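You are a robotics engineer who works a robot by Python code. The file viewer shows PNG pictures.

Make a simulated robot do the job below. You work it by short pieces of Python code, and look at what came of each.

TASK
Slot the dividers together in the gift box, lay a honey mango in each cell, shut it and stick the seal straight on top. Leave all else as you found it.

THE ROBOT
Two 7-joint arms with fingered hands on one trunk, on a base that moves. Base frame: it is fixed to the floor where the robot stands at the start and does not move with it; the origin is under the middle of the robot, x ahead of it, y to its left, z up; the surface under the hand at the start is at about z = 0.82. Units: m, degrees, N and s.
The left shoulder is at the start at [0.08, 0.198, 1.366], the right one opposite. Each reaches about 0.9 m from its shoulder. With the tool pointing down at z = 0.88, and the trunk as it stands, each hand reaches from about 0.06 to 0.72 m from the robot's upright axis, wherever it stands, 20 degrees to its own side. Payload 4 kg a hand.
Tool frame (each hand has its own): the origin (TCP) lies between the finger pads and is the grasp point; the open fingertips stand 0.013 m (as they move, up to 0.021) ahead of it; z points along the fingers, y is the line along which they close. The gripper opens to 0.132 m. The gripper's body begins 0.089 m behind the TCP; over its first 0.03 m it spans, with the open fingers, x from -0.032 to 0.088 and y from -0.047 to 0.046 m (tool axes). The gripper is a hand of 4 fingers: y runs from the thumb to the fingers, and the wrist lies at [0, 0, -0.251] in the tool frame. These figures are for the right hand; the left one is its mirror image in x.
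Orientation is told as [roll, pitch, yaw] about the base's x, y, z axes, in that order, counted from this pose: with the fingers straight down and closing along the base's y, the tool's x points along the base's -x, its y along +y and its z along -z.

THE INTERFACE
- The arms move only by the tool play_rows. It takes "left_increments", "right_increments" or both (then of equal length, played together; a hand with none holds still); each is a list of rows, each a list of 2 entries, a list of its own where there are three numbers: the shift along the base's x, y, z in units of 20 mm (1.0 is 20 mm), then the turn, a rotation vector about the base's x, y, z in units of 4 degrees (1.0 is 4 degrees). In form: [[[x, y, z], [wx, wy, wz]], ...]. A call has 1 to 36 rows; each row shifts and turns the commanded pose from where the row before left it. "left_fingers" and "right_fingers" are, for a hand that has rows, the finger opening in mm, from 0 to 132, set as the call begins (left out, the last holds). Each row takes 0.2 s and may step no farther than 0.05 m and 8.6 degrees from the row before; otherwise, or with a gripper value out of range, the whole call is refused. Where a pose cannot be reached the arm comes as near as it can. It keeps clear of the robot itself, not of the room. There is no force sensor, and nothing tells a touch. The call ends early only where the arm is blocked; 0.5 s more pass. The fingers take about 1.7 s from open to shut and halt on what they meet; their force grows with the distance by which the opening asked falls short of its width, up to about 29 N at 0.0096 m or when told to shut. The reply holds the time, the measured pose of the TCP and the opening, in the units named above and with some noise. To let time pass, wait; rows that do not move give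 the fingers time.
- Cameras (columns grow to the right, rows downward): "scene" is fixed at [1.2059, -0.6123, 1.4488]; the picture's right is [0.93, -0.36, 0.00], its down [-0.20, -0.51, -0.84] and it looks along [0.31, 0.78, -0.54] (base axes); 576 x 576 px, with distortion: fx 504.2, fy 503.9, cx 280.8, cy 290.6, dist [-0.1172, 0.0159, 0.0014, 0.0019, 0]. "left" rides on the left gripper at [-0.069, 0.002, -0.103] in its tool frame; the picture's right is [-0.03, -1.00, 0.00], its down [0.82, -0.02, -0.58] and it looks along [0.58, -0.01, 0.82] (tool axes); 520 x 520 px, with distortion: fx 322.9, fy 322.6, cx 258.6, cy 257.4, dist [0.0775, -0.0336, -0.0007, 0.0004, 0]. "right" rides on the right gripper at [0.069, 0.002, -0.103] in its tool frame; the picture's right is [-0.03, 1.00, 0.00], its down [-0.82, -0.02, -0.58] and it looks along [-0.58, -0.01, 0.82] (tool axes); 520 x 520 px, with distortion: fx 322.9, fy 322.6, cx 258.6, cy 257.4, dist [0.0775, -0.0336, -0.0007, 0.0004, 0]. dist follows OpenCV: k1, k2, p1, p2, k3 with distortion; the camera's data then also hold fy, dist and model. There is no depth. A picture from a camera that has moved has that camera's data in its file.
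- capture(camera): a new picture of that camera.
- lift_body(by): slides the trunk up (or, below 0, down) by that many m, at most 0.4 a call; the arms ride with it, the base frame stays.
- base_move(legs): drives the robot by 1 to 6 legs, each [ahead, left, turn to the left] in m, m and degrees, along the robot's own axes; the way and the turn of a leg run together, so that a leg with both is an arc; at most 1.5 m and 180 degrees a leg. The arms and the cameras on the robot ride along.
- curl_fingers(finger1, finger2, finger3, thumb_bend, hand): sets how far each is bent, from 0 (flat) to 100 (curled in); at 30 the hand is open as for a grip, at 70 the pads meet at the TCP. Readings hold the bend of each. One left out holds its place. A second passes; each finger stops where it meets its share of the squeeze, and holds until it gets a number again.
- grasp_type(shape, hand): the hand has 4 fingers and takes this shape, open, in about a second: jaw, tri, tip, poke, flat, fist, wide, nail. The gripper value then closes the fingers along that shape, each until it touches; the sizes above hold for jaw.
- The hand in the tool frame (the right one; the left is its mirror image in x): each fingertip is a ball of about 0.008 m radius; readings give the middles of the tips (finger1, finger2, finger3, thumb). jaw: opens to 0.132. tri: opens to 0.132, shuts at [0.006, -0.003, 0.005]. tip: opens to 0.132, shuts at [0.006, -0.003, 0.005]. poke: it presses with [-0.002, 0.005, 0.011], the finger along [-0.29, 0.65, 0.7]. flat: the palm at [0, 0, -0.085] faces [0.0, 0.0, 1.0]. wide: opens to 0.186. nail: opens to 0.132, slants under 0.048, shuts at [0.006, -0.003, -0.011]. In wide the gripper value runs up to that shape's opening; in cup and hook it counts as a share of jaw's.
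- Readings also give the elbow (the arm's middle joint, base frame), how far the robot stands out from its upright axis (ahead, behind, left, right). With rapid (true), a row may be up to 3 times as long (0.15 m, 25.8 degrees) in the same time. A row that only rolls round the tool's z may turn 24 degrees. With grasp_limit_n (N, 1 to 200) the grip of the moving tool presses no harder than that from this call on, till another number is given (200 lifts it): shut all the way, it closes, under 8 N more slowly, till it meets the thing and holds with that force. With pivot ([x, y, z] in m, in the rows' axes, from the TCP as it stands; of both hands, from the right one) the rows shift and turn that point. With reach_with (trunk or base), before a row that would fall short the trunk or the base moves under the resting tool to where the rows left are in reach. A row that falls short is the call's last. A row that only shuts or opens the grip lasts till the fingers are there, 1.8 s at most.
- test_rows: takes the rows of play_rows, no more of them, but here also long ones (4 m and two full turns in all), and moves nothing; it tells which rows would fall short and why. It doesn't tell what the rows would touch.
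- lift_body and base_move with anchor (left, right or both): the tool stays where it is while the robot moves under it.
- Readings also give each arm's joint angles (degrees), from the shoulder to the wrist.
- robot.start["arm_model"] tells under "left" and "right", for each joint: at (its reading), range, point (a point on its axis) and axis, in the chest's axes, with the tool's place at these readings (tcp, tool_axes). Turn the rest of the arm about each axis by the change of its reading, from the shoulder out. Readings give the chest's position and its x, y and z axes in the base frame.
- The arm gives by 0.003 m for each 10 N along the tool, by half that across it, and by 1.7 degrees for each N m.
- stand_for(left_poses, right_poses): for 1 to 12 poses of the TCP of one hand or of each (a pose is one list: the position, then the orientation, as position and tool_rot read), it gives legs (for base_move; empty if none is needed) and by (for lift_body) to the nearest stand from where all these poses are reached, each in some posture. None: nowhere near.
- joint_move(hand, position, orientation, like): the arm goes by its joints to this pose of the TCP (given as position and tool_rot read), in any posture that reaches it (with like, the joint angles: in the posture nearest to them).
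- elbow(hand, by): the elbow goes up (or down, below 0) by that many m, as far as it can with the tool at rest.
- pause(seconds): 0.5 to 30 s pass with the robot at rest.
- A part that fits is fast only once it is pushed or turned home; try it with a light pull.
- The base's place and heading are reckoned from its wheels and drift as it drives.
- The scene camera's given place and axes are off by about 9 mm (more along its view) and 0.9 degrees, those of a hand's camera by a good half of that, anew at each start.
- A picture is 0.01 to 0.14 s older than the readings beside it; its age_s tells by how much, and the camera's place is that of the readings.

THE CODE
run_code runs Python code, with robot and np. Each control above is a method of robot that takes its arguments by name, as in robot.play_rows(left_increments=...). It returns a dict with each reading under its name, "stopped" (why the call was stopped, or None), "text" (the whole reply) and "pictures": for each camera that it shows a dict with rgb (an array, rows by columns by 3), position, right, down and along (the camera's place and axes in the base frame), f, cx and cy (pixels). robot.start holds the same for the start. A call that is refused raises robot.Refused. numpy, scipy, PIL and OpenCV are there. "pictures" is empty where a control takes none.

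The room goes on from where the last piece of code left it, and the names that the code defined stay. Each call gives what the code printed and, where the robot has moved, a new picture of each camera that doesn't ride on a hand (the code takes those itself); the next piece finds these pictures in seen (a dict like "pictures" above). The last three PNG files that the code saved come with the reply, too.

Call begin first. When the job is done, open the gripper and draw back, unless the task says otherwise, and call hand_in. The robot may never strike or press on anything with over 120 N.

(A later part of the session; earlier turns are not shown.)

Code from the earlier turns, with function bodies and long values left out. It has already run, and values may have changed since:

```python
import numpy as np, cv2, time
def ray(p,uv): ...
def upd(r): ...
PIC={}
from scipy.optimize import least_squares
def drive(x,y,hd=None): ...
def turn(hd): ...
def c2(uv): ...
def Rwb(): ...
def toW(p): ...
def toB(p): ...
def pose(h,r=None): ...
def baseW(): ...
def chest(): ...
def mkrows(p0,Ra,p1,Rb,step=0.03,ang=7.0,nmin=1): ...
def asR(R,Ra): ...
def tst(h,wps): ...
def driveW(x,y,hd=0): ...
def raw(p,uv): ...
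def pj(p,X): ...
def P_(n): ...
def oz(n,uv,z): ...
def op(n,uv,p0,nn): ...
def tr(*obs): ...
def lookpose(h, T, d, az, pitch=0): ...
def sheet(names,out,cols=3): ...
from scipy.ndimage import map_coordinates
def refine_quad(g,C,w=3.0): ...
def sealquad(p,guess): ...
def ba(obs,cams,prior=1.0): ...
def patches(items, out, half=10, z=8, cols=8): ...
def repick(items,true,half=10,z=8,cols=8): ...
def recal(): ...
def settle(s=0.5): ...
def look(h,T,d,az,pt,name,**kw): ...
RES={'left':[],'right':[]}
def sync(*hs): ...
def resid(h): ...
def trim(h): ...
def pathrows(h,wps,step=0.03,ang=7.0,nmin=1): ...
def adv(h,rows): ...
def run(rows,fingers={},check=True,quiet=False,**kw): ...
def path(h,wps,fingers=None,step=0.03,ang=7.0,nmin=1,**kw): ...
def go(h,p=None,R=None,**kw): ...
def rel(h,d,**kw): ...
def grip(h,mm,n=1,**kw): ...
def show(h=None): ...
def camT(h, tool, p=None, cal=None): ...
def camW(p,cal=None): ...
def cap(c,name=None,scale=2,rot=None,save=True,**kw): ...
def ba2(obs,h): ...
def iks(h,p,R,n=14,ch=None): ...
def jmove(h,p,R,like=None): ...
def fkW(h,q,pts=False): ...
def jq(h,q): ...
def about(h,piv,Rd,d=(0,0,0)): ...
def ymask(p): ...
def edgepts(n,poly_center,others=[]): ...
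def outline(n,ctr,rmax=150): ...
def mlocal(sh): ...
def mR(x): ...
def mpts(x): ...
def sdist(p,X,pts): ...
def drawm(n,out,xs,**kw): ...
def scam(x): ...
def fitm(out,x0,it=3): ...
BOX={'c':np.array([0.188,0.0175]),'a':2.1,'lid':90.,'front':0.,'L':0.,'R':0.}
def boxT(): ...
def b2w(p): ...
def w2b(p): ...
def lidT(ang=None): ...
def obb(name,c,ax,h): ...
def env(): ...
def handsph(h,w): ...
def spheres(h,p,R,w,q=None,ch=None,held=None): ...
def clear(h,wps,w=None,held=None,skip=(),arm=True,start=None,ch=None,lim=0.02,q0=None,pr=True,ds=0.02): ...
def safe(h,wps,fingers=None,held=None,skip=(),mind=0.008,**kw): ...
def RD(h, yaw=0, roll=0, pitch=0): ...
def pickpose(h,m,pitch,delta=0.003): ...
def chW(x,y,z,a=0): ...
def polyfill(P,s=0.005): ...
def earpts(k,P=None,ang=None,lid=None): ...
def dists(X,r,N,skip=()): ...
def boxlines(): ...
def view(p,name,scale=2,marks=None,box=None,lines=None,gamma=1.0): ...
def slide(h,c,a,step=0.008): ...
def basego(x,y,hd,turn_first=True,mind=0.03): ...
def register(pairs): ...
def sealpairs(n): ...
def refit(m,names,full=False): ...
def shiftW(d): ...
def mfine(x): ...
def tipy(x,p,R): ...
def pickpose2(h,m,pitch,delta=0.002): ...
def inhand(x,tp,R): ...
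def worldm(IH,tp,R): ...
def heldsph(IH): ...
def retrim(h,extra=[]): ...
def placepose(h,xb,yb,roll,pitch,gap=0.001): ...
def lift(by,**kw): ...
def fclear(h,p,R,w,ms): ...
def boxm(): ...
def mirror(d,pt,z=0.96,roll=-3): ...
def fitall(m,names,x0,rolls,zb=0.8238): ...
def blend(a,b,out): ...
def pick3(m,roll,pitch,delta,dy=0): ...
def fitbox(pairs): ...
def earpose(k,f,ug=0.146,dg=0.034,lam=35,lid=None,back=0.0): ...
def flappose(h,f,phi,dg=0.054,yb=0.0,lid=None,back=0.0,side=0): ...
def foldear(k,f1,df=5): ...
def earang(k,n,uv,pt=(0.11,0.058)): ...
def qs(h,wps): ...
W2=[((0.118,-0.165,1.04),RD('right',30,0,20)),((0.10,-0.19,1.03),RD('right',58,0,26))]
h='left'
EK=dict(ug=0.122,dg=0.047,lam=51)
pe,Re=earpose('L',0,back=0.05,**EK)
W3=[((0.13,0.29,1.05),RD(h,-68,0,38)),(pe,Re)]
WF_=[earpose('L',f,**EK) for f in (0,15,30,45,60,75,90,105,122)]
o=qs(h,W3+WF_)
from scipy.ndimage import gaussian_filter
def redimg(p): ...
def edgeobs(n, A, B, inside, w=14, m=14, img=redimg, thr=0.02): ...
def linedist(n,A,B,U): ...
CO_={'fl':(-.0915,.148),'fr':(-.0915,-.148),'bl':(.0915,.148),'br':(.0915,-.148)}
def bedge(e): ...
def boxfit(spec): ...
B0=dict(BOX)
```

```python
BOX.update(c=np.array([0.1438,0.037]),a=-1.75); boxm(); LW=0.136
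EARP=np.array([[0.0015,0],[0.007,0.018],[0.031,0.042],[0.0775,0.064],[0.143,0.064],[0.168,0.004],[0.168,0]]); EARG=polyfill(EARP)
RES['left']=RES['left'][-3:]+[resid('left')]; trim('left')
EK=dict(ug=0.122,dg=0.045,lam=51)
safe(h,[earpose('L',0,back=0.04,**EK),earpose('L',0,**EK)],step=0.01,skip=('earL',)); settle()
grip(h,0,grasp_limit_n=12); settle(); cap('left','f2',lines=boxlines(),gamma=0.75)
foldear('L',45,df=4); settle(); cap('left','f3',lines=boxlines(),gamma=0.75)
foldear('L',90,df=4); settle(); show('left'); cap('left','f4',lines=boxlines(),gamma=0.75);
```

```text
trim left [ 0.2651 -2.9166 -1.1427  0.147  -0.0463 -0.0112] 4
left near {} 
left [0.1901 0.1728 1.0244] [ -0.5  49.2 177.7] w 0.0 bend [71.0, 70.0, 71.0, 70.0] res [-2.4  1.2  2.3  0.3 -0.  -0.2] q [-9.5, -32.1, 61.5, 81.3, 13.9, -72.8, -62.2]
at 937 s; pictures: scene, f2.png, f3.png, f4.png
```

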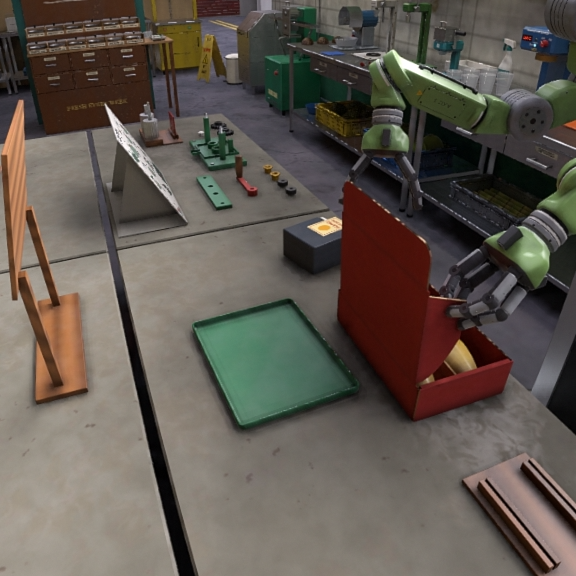

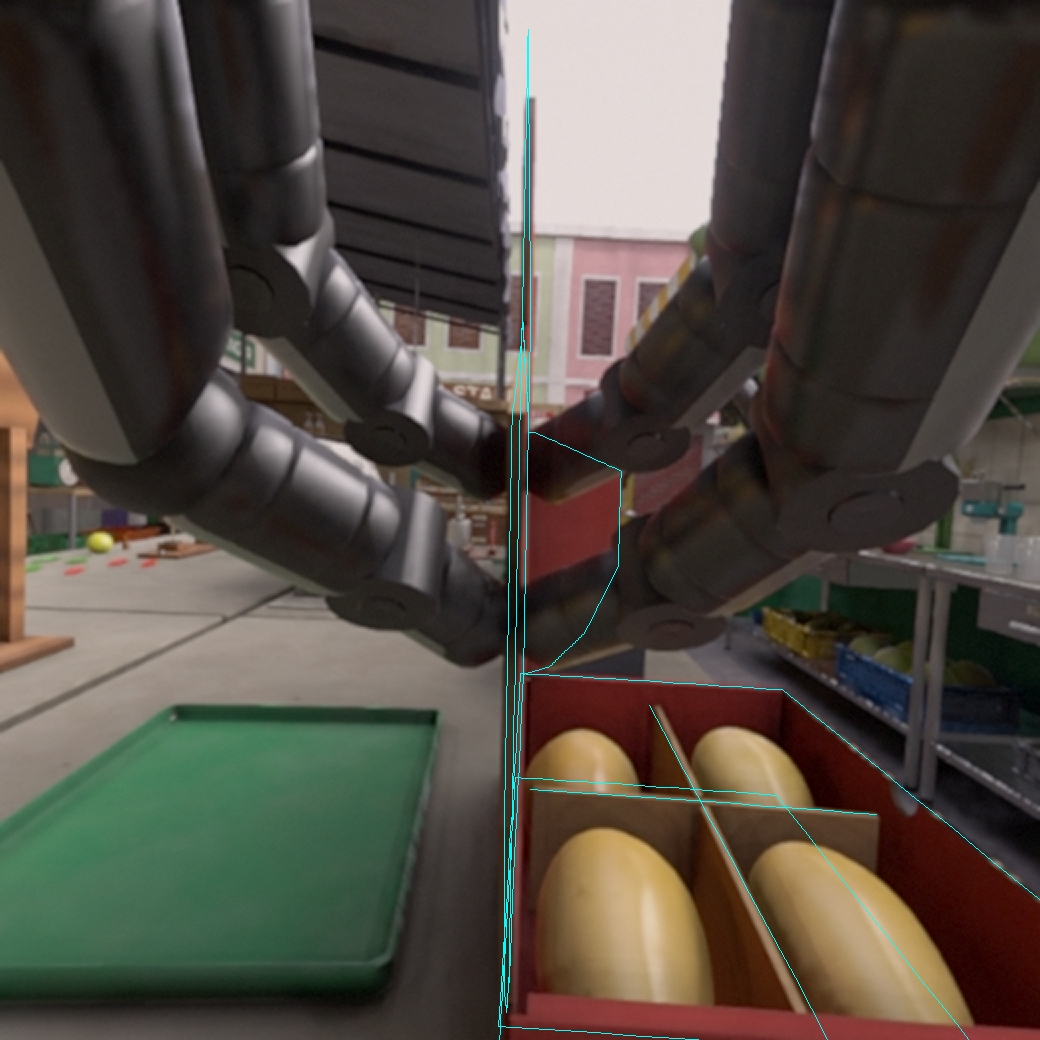

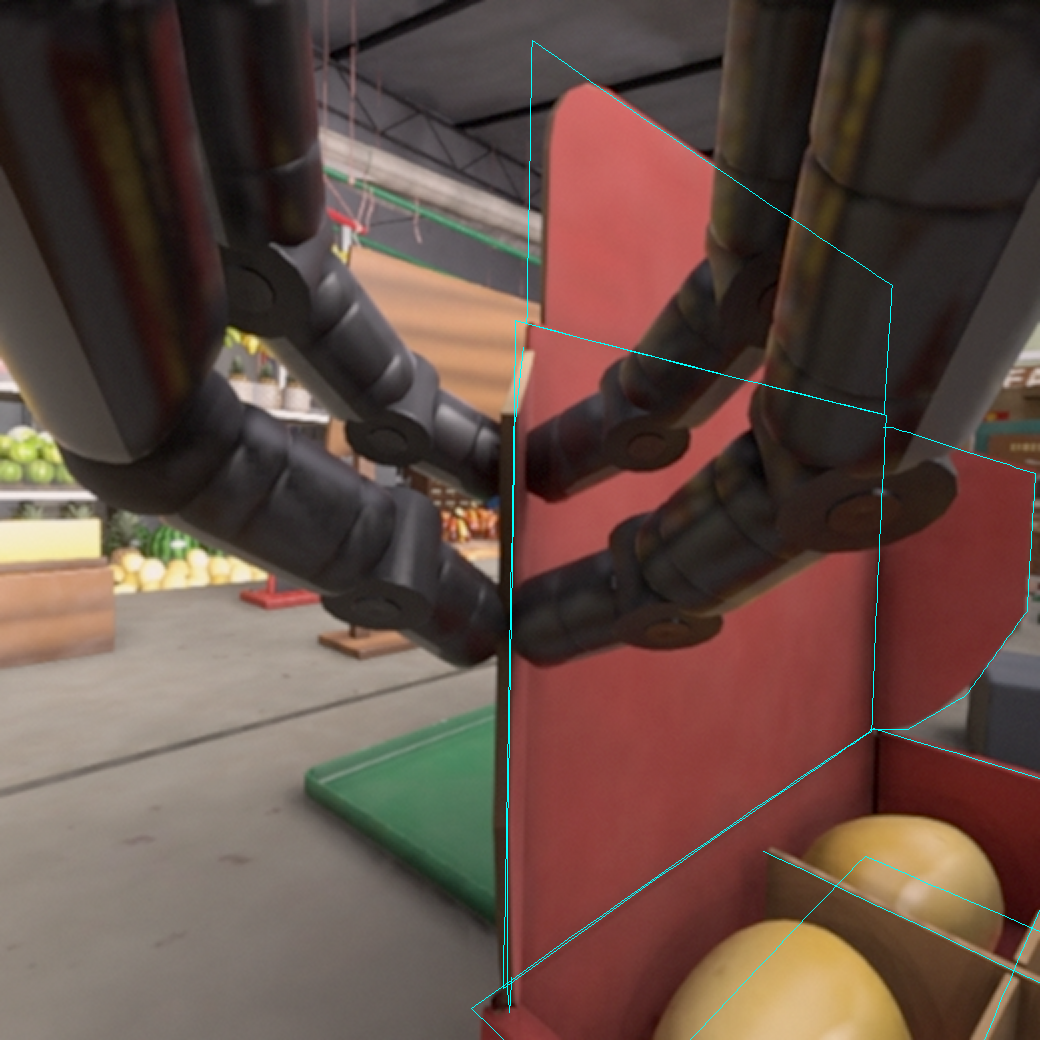

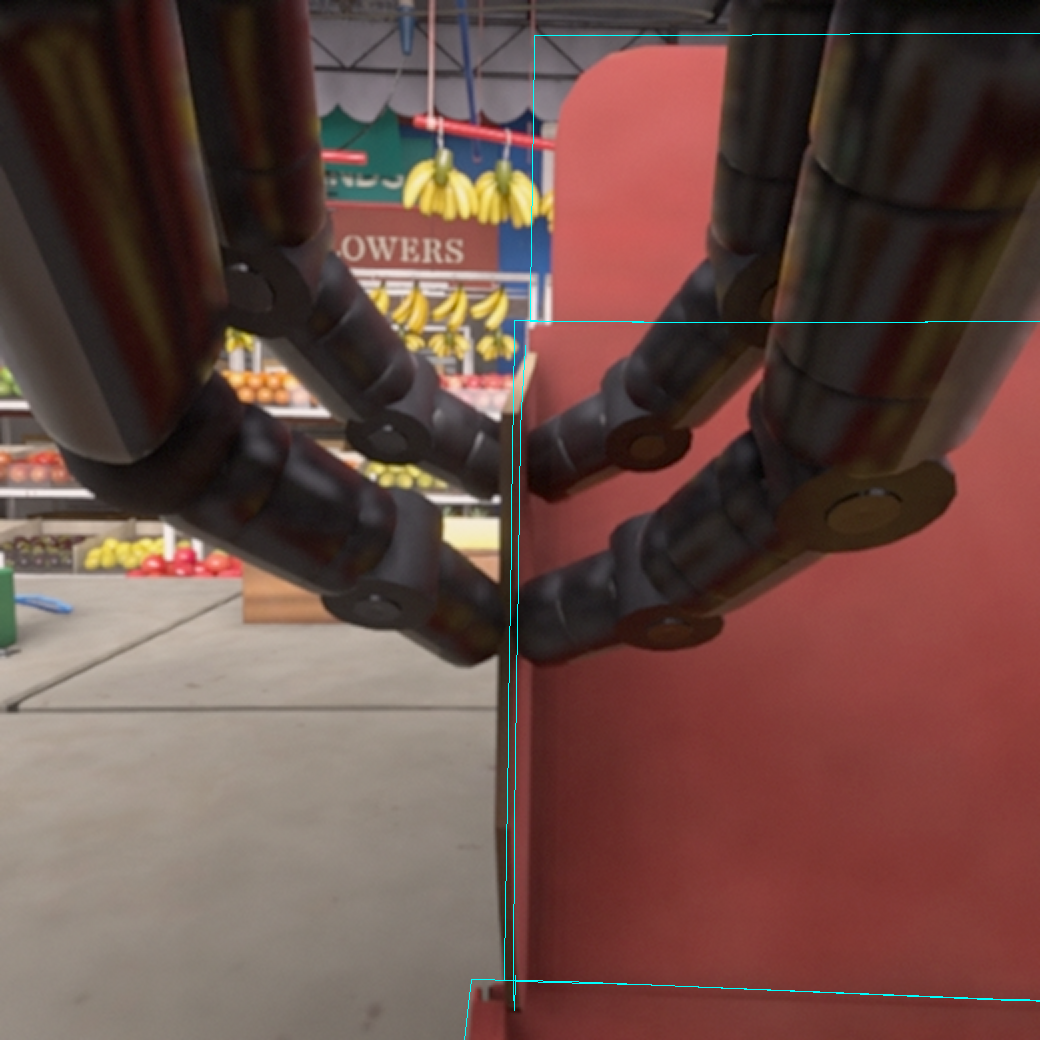

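```python
foldear('L',124,df=3.5); settle(2.0); cap('left','f5',lines=boxlines(),gamma=0.75)
foldear('L',89,df=4); grip(h,56); settle(2.0); cap('left','f6',lines=boxlines(),gamma=0.75); cap('right','f6r',lines=boxlines(),gamma=0.75);
```

```text
at 948 s; pictures: scene, f5.png, f6.png, f6r.png
```

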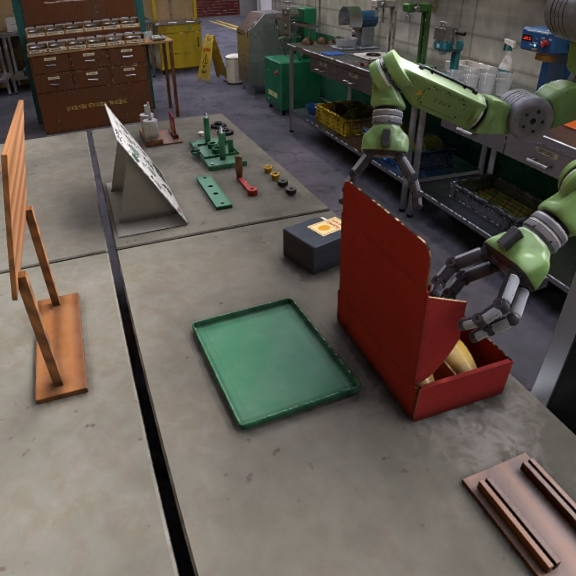

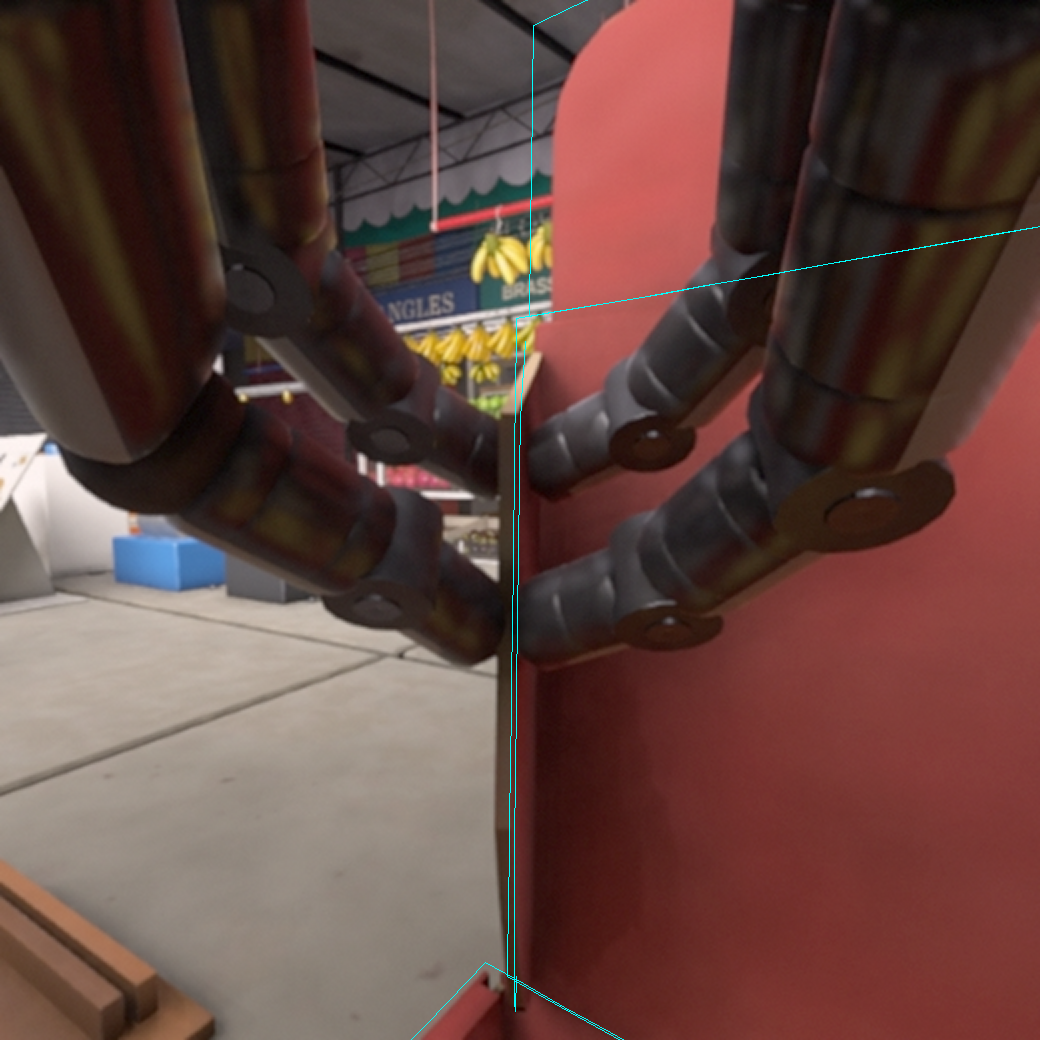

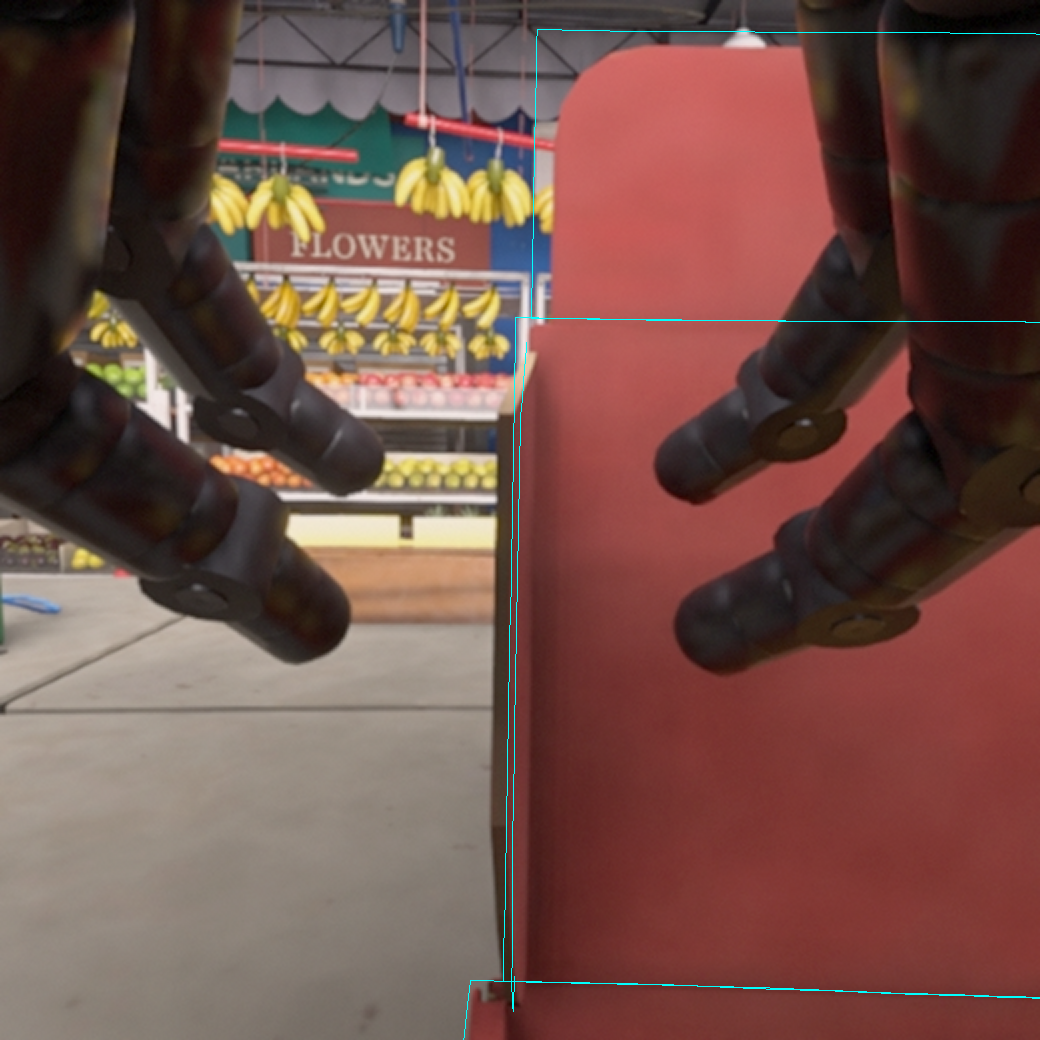

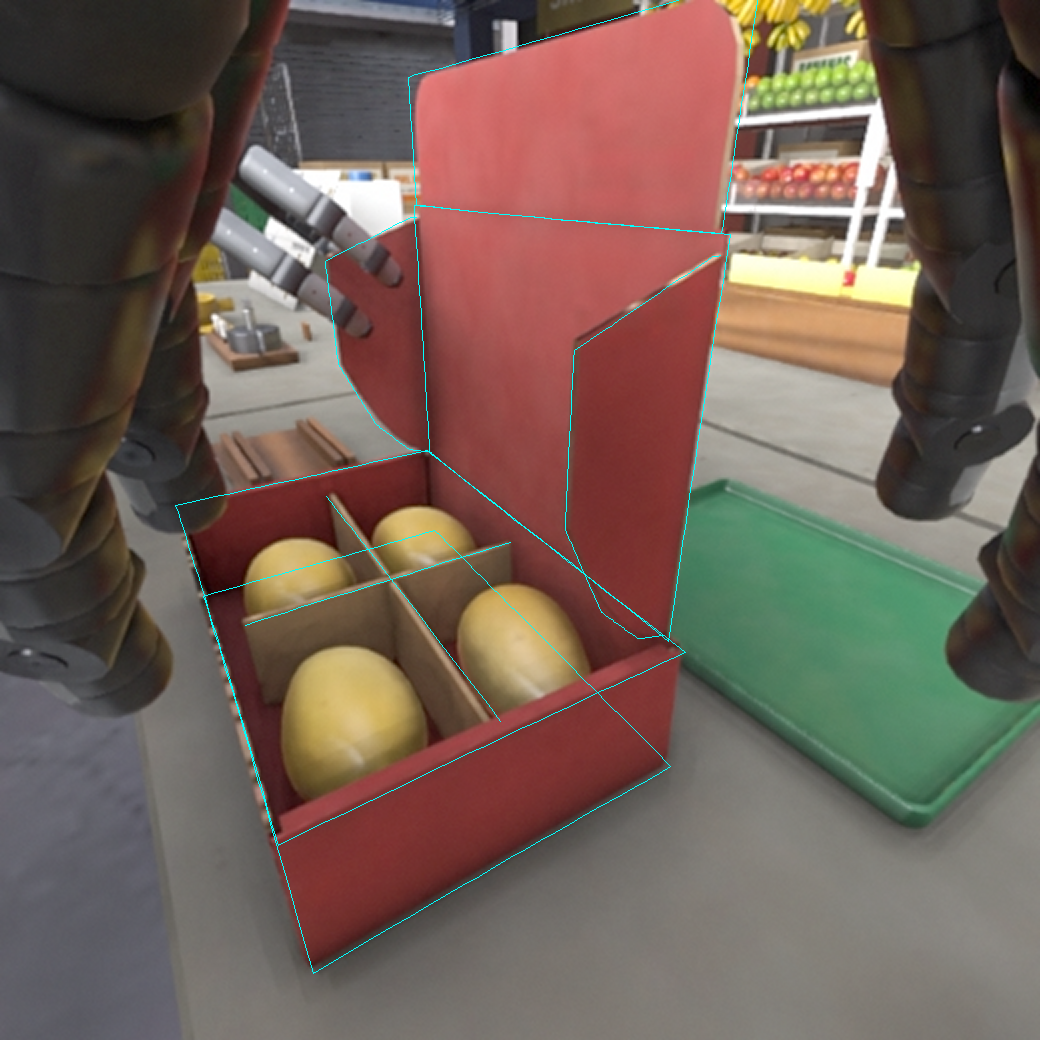

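```python
view(PIC['f6'],'z1',box=(430,800,670,1040),gamma=0.55); view(PIC['f3'],'z2',box=(430,860,610,1040),gamma=0.55);
def boxy(n,uv,x=None,z=None):
    o,R=boxT()
    return w2b(op(n,uv,b2w([x,0,0]),R[:,0])) if x is not None else w2b(oz(n,uv,z))
print('ear tip outer',boxy('f6',(491,826),x=0.029),'inner',boxy('f6',(507,826),x=0.029))
print('wall inner',boxy('f6',(504,1030),z=0.894),'outer',boxy('f6',(470,1030),z=0.894))
```

```text
ear tip outer [0.029  0.1408 0.9727] inner [0.029  0.1381 0.9727]
wall inner [0.0766 0.1385 0.894 ] outer [0.0764 0.1468 0.894 ]
at 948 s; pictures: z1.png, z2.png
```

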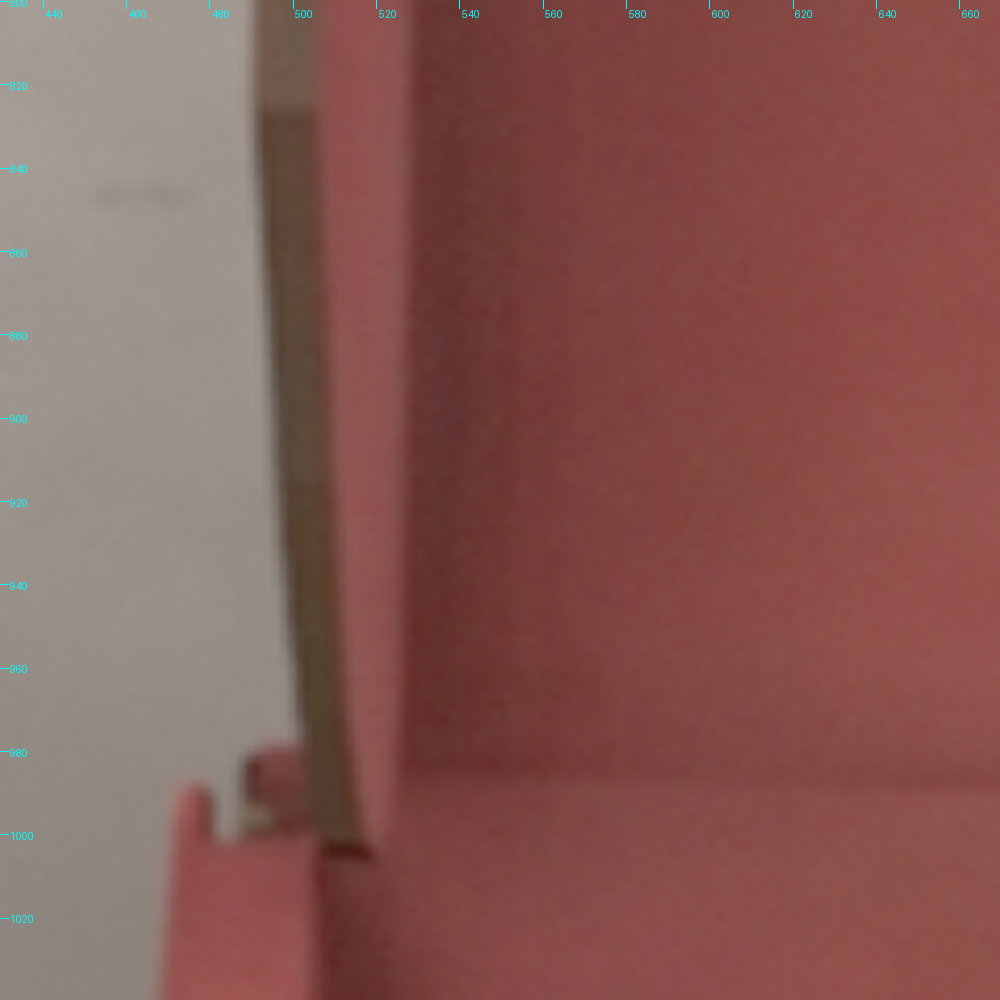

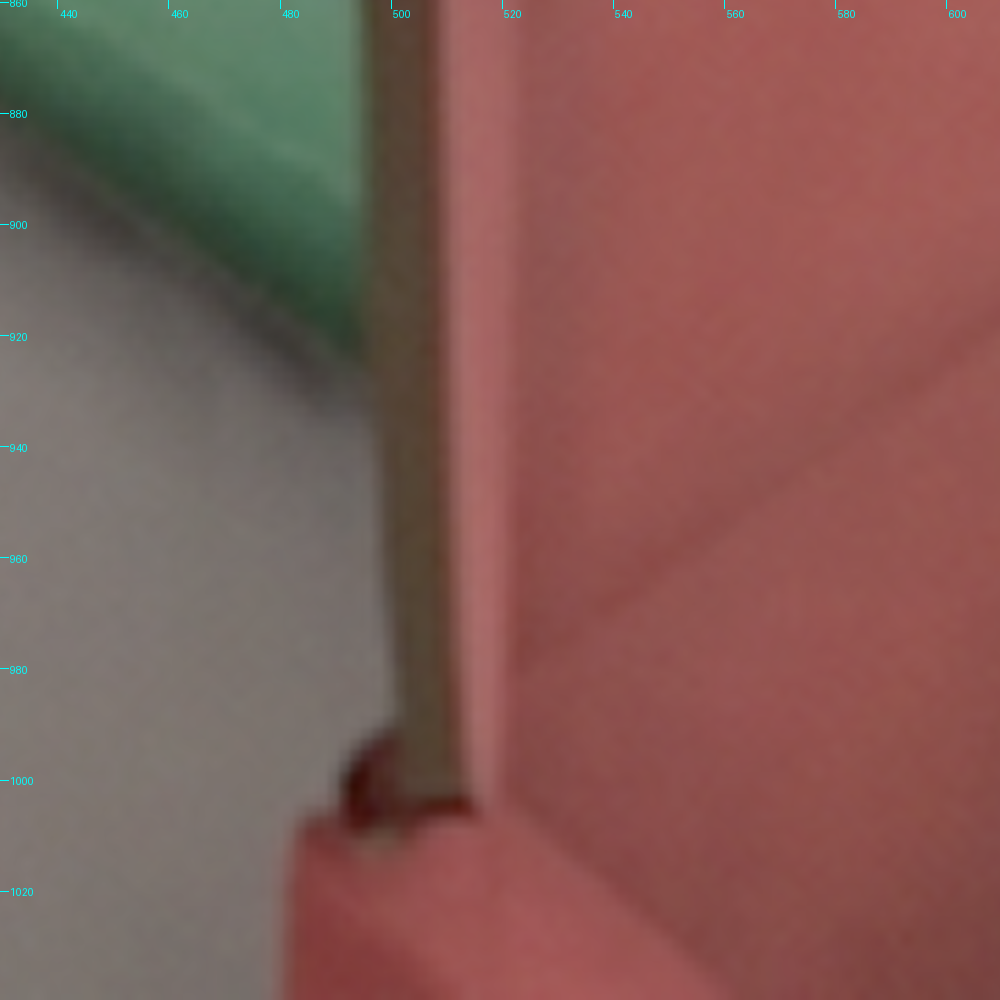

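```python
BOX['L']=89; grip(h,0,grasp_limit_n=12); foldear('L',127.5,df=3.5); settle(2.0)
foldear('L',89,df=4); grip(h,56); settle(2.0); cap('left','f7',lines=boxlines(),gamma=0.75); view(PIC['f7'],'z1',box=(430,800,670,1040),gamma=0.55);
```

```text
at 961 s; pictures: scene, f7.png, z1.png
```

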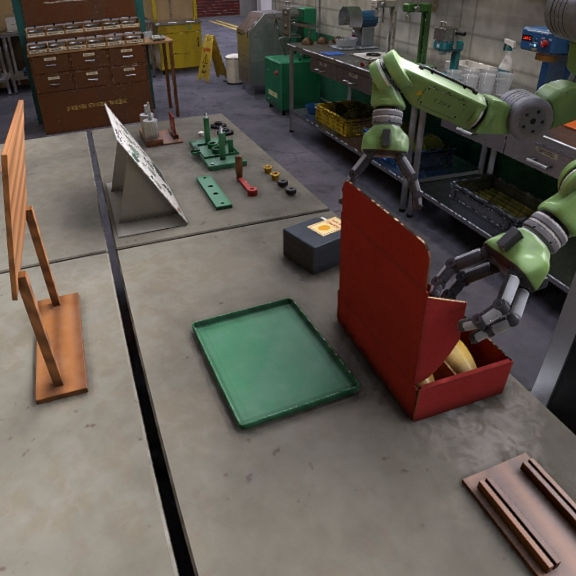

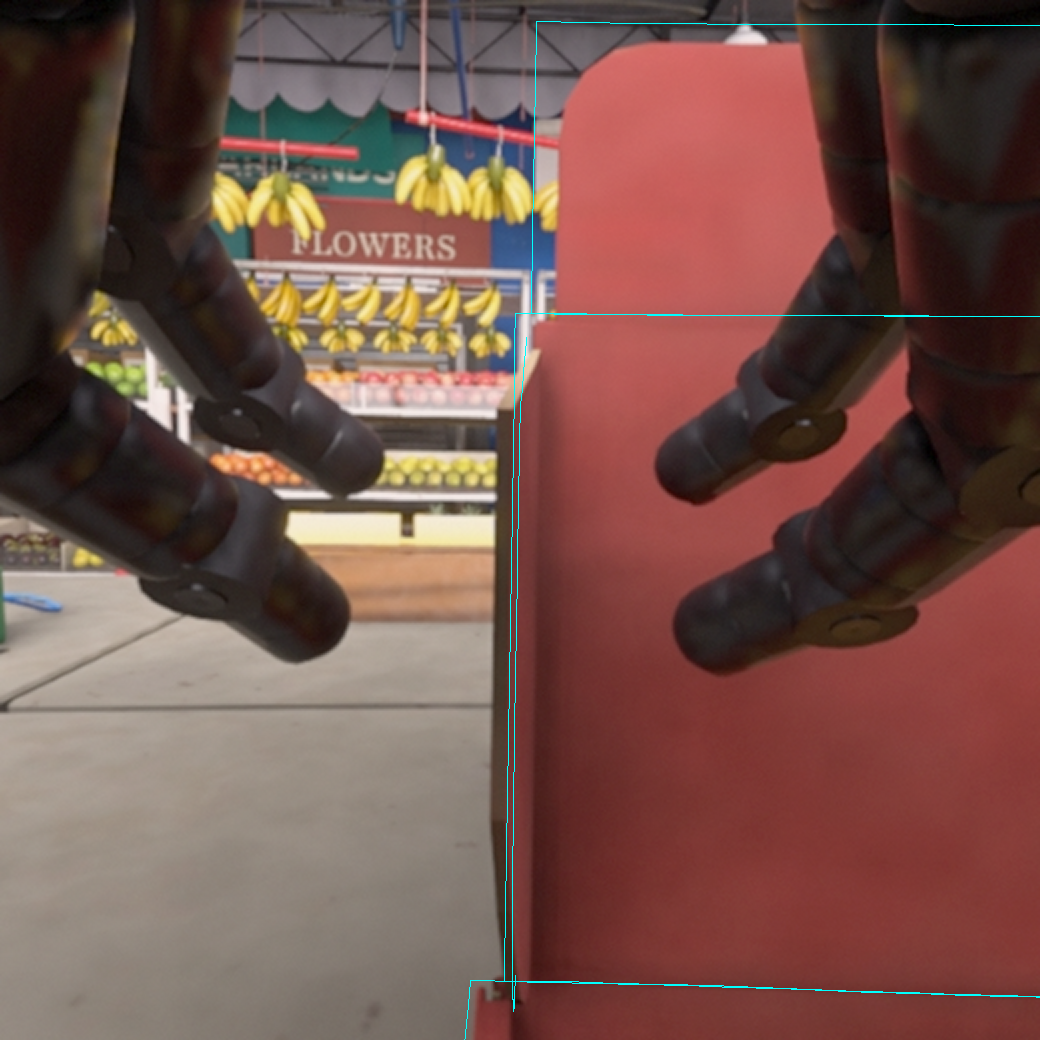

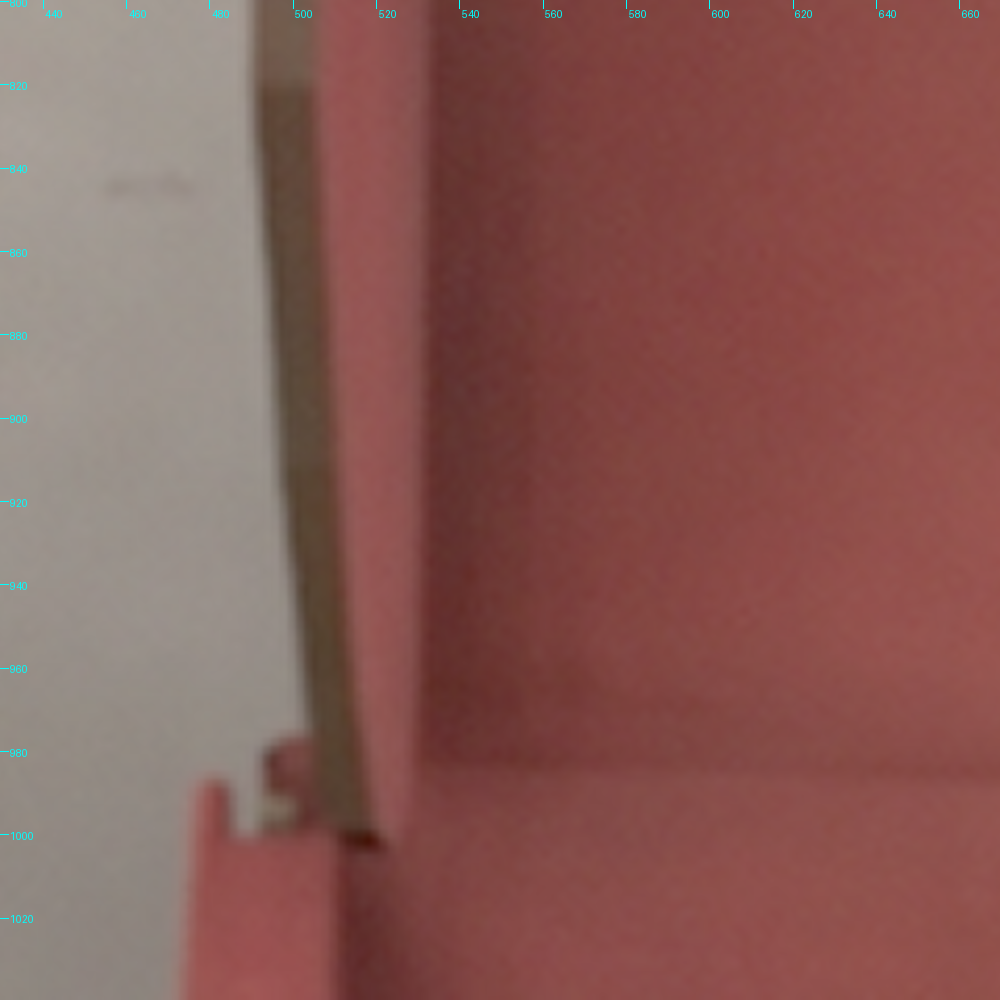

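```python
grip(h,0,grasp_limit_n=12); foldear('L',94.5,df=2); grip(h,56); settle(2.0)
p,R=earpose('L',89,**EK); go(h,p,R); settle(); cap('left','f8',lines=boxlines(),gamma=0.75); view(PIC['f8'],'z1',box=(430,800,670,1040),gamma=0.55);
```

```text
at 969 s; pictures: scene, f8.png, z1.png
```

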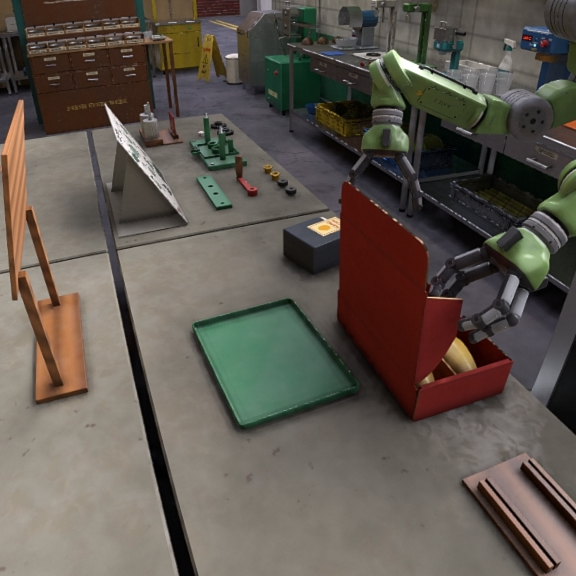

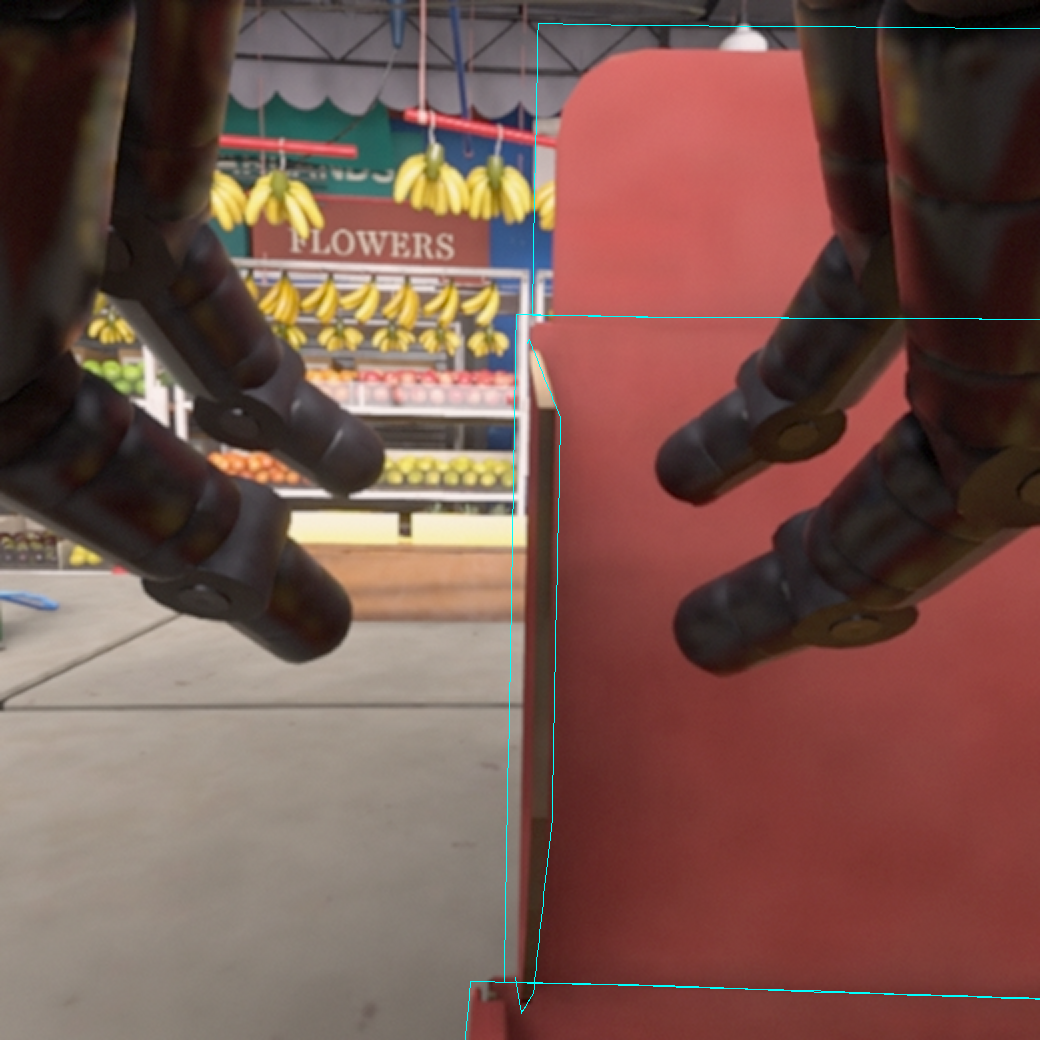

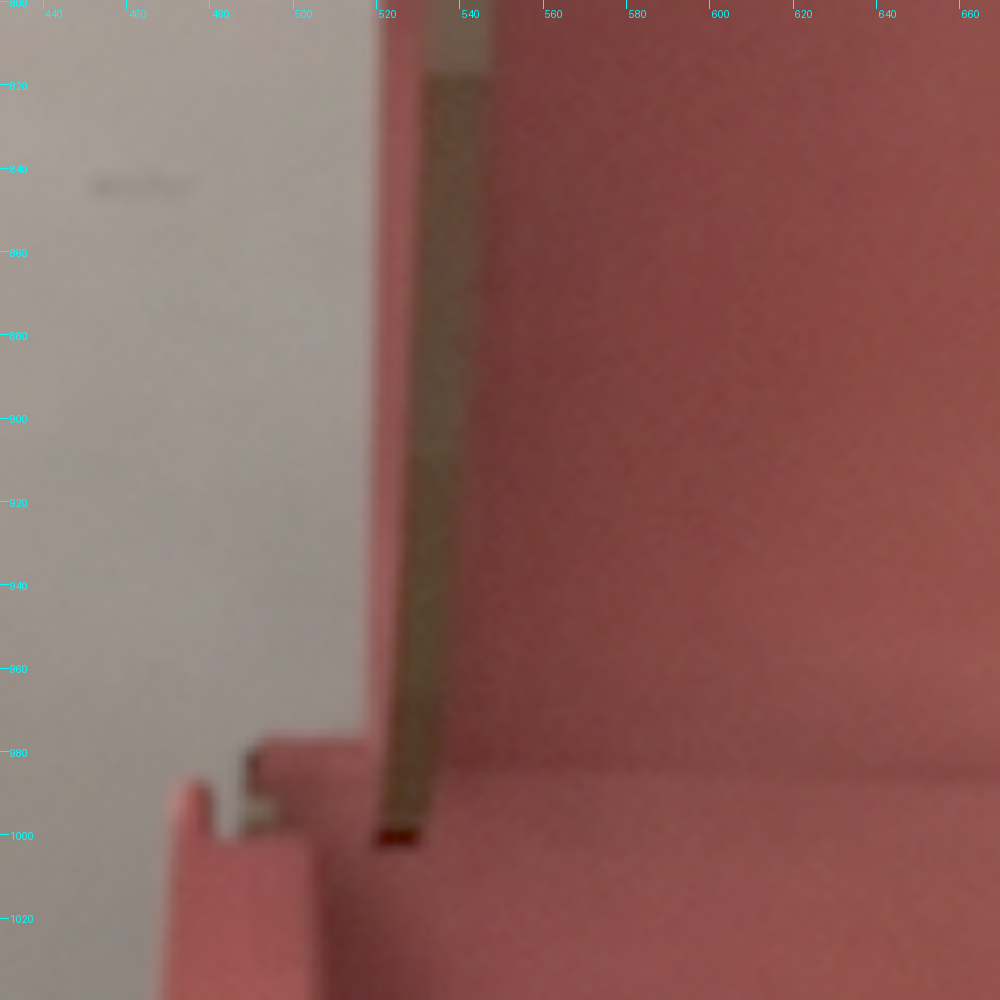

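```python
p,R=earpose('L',94,**EK); go(h,p,R); grip(h,0,grasp_limit_n=12); foldear('L',91.6,df=1.5); grip(h,56); settle(2.0)
p,R=earpose('L',89,**EK); go(h,p,R); settle(); BOX['L']=89; cap('left','f9',lines=boxlines(),gamma=0.75); view(PIC['f9'],'z1',box=(430,800,670,1040),gamma=0.55);
```

```text
at 979 s; pictures: scene, f9.png, z1.png
```

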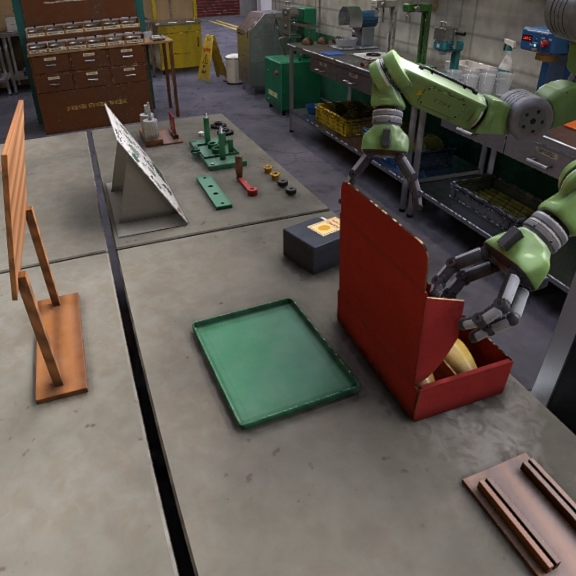

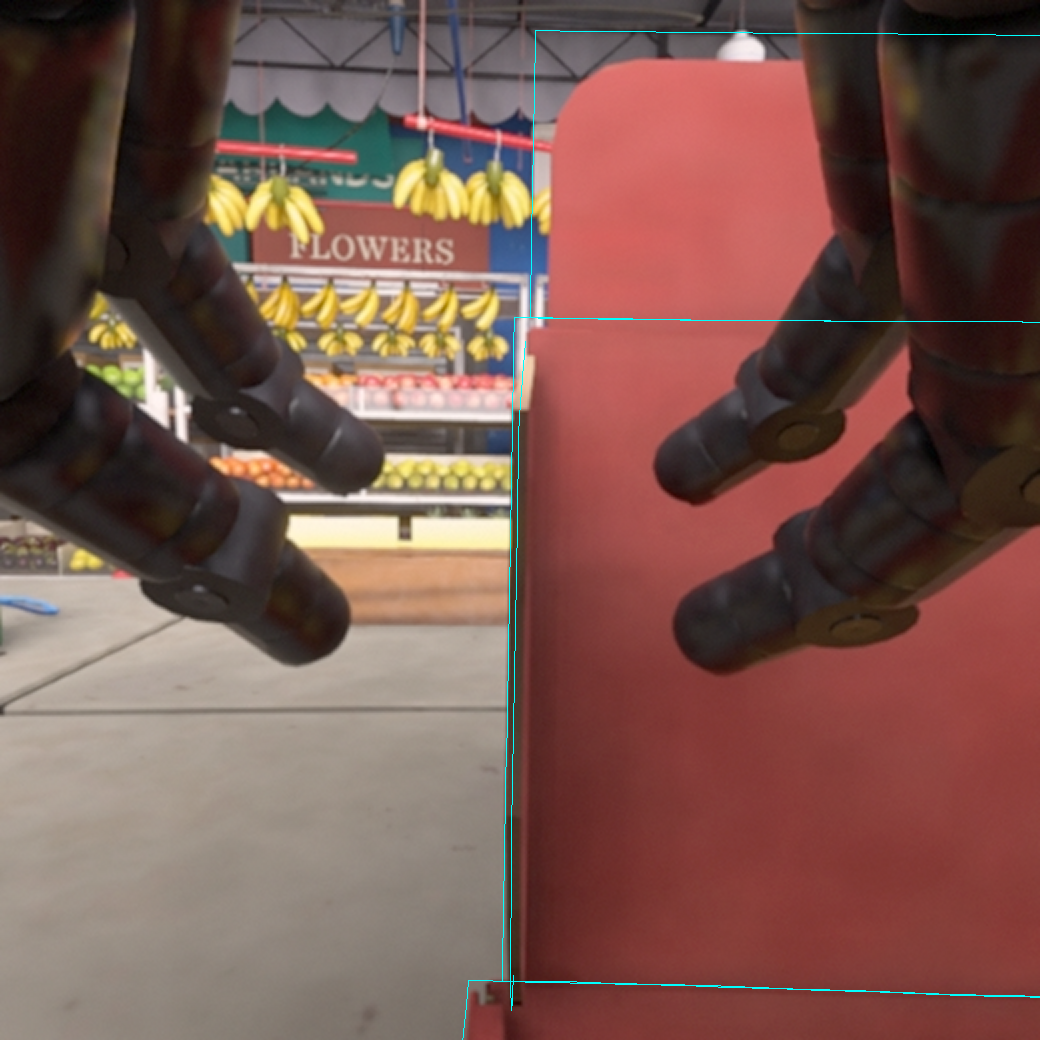

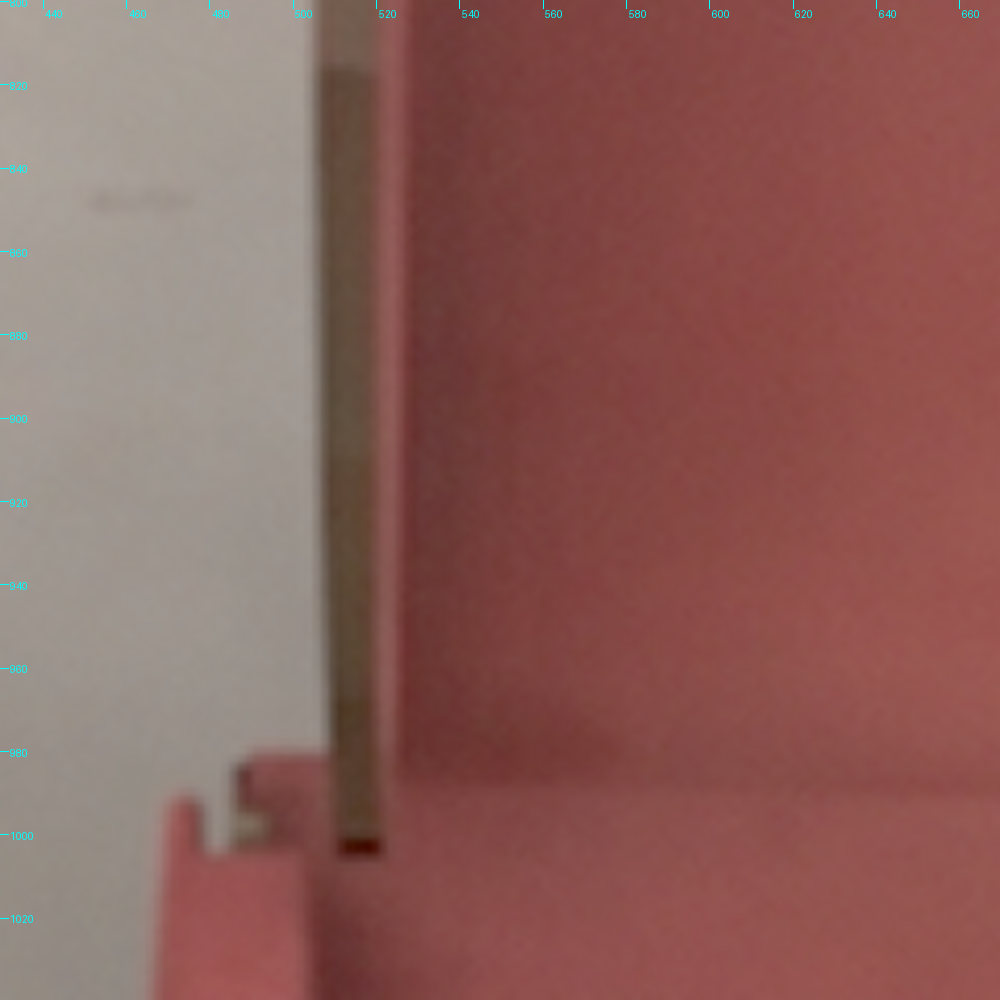

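```python
BOX['lid']=92.8
p1,R1=earpose('L',89,ug=0.165,dg=0.07,lam=32); 
W3=[(p1,R1),((0.13,0.2,1.07),RD('left',-25,0,22)),((0.10,0.26,1.03),RD('left',-58,0,26))]
qs('left',W3); print(tst('left',W3)); safe('left',W3[:1],skip=('earL',),step=0.015,ang=4); safe('left',W3[1:]); grip('left',132)
h='right'; grip(h,56); p1,R1=earpose('R',89,ug=0.165,dg=0.07,lam=32); p2,R2=earpose('R',89,**EK)
W2=[((0.13,-0.13,1.07),RD(h,25,0,22)),(p1,R1)]; qs(h,W2+[(p2,R2)]); safe(h,W2); safe(h,[(p2,R2)],skip=('earR',),step=0.015,ang=4); settle(); show()
cap(h,'e13',lines=boxlines(),gamma=0.75); view(PIC['e13'],'z1',box=(450,800,690,1040),gamma=0.55);
```

```text
q2 [-30 -27 -24 -25 -27 -27 -28 -27 -24] last [  18  -24   79   58   76 -134 -108    0] miss 0.0
every row is in reach
left near {} 
left near {} 
q2 [-30 -31 -31 -31 -30 -29 -32 -35 -36] last [-11 -36  69  73   8 -69 -57   0] miss 0.0
right near {} 
right near {} 
left [0.1006 0.2619 1.0323] [ -0.1  26.  122.1] w 0.1316 bend [30.0, 30.0, 30.0, 30.0] res [ 0.6  1.9  2.3  0.  -0.1  0.1] q [18.9, -26.2, 80.5, 58.3, 74.5, -131.8, -110.4]
right [ 0.1859 -0.1016  1.0211] [ -0.1 -48.2  -0.9] w 0.0563 bend [53.0, 53.0, 53.0, 53.0] res [-0.5 -0.4 -1.8 -0.1  0.  -0.3] q [-11.5, -36.7, 68.3, 75.0, 8.2, -69.9, -56.5]
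baseW [-0.3971  0.0315  0.3671] trunk [-0.808, 0.032] t 991.2
at 991 s; pictures: scene, e13.png, z1.png
```

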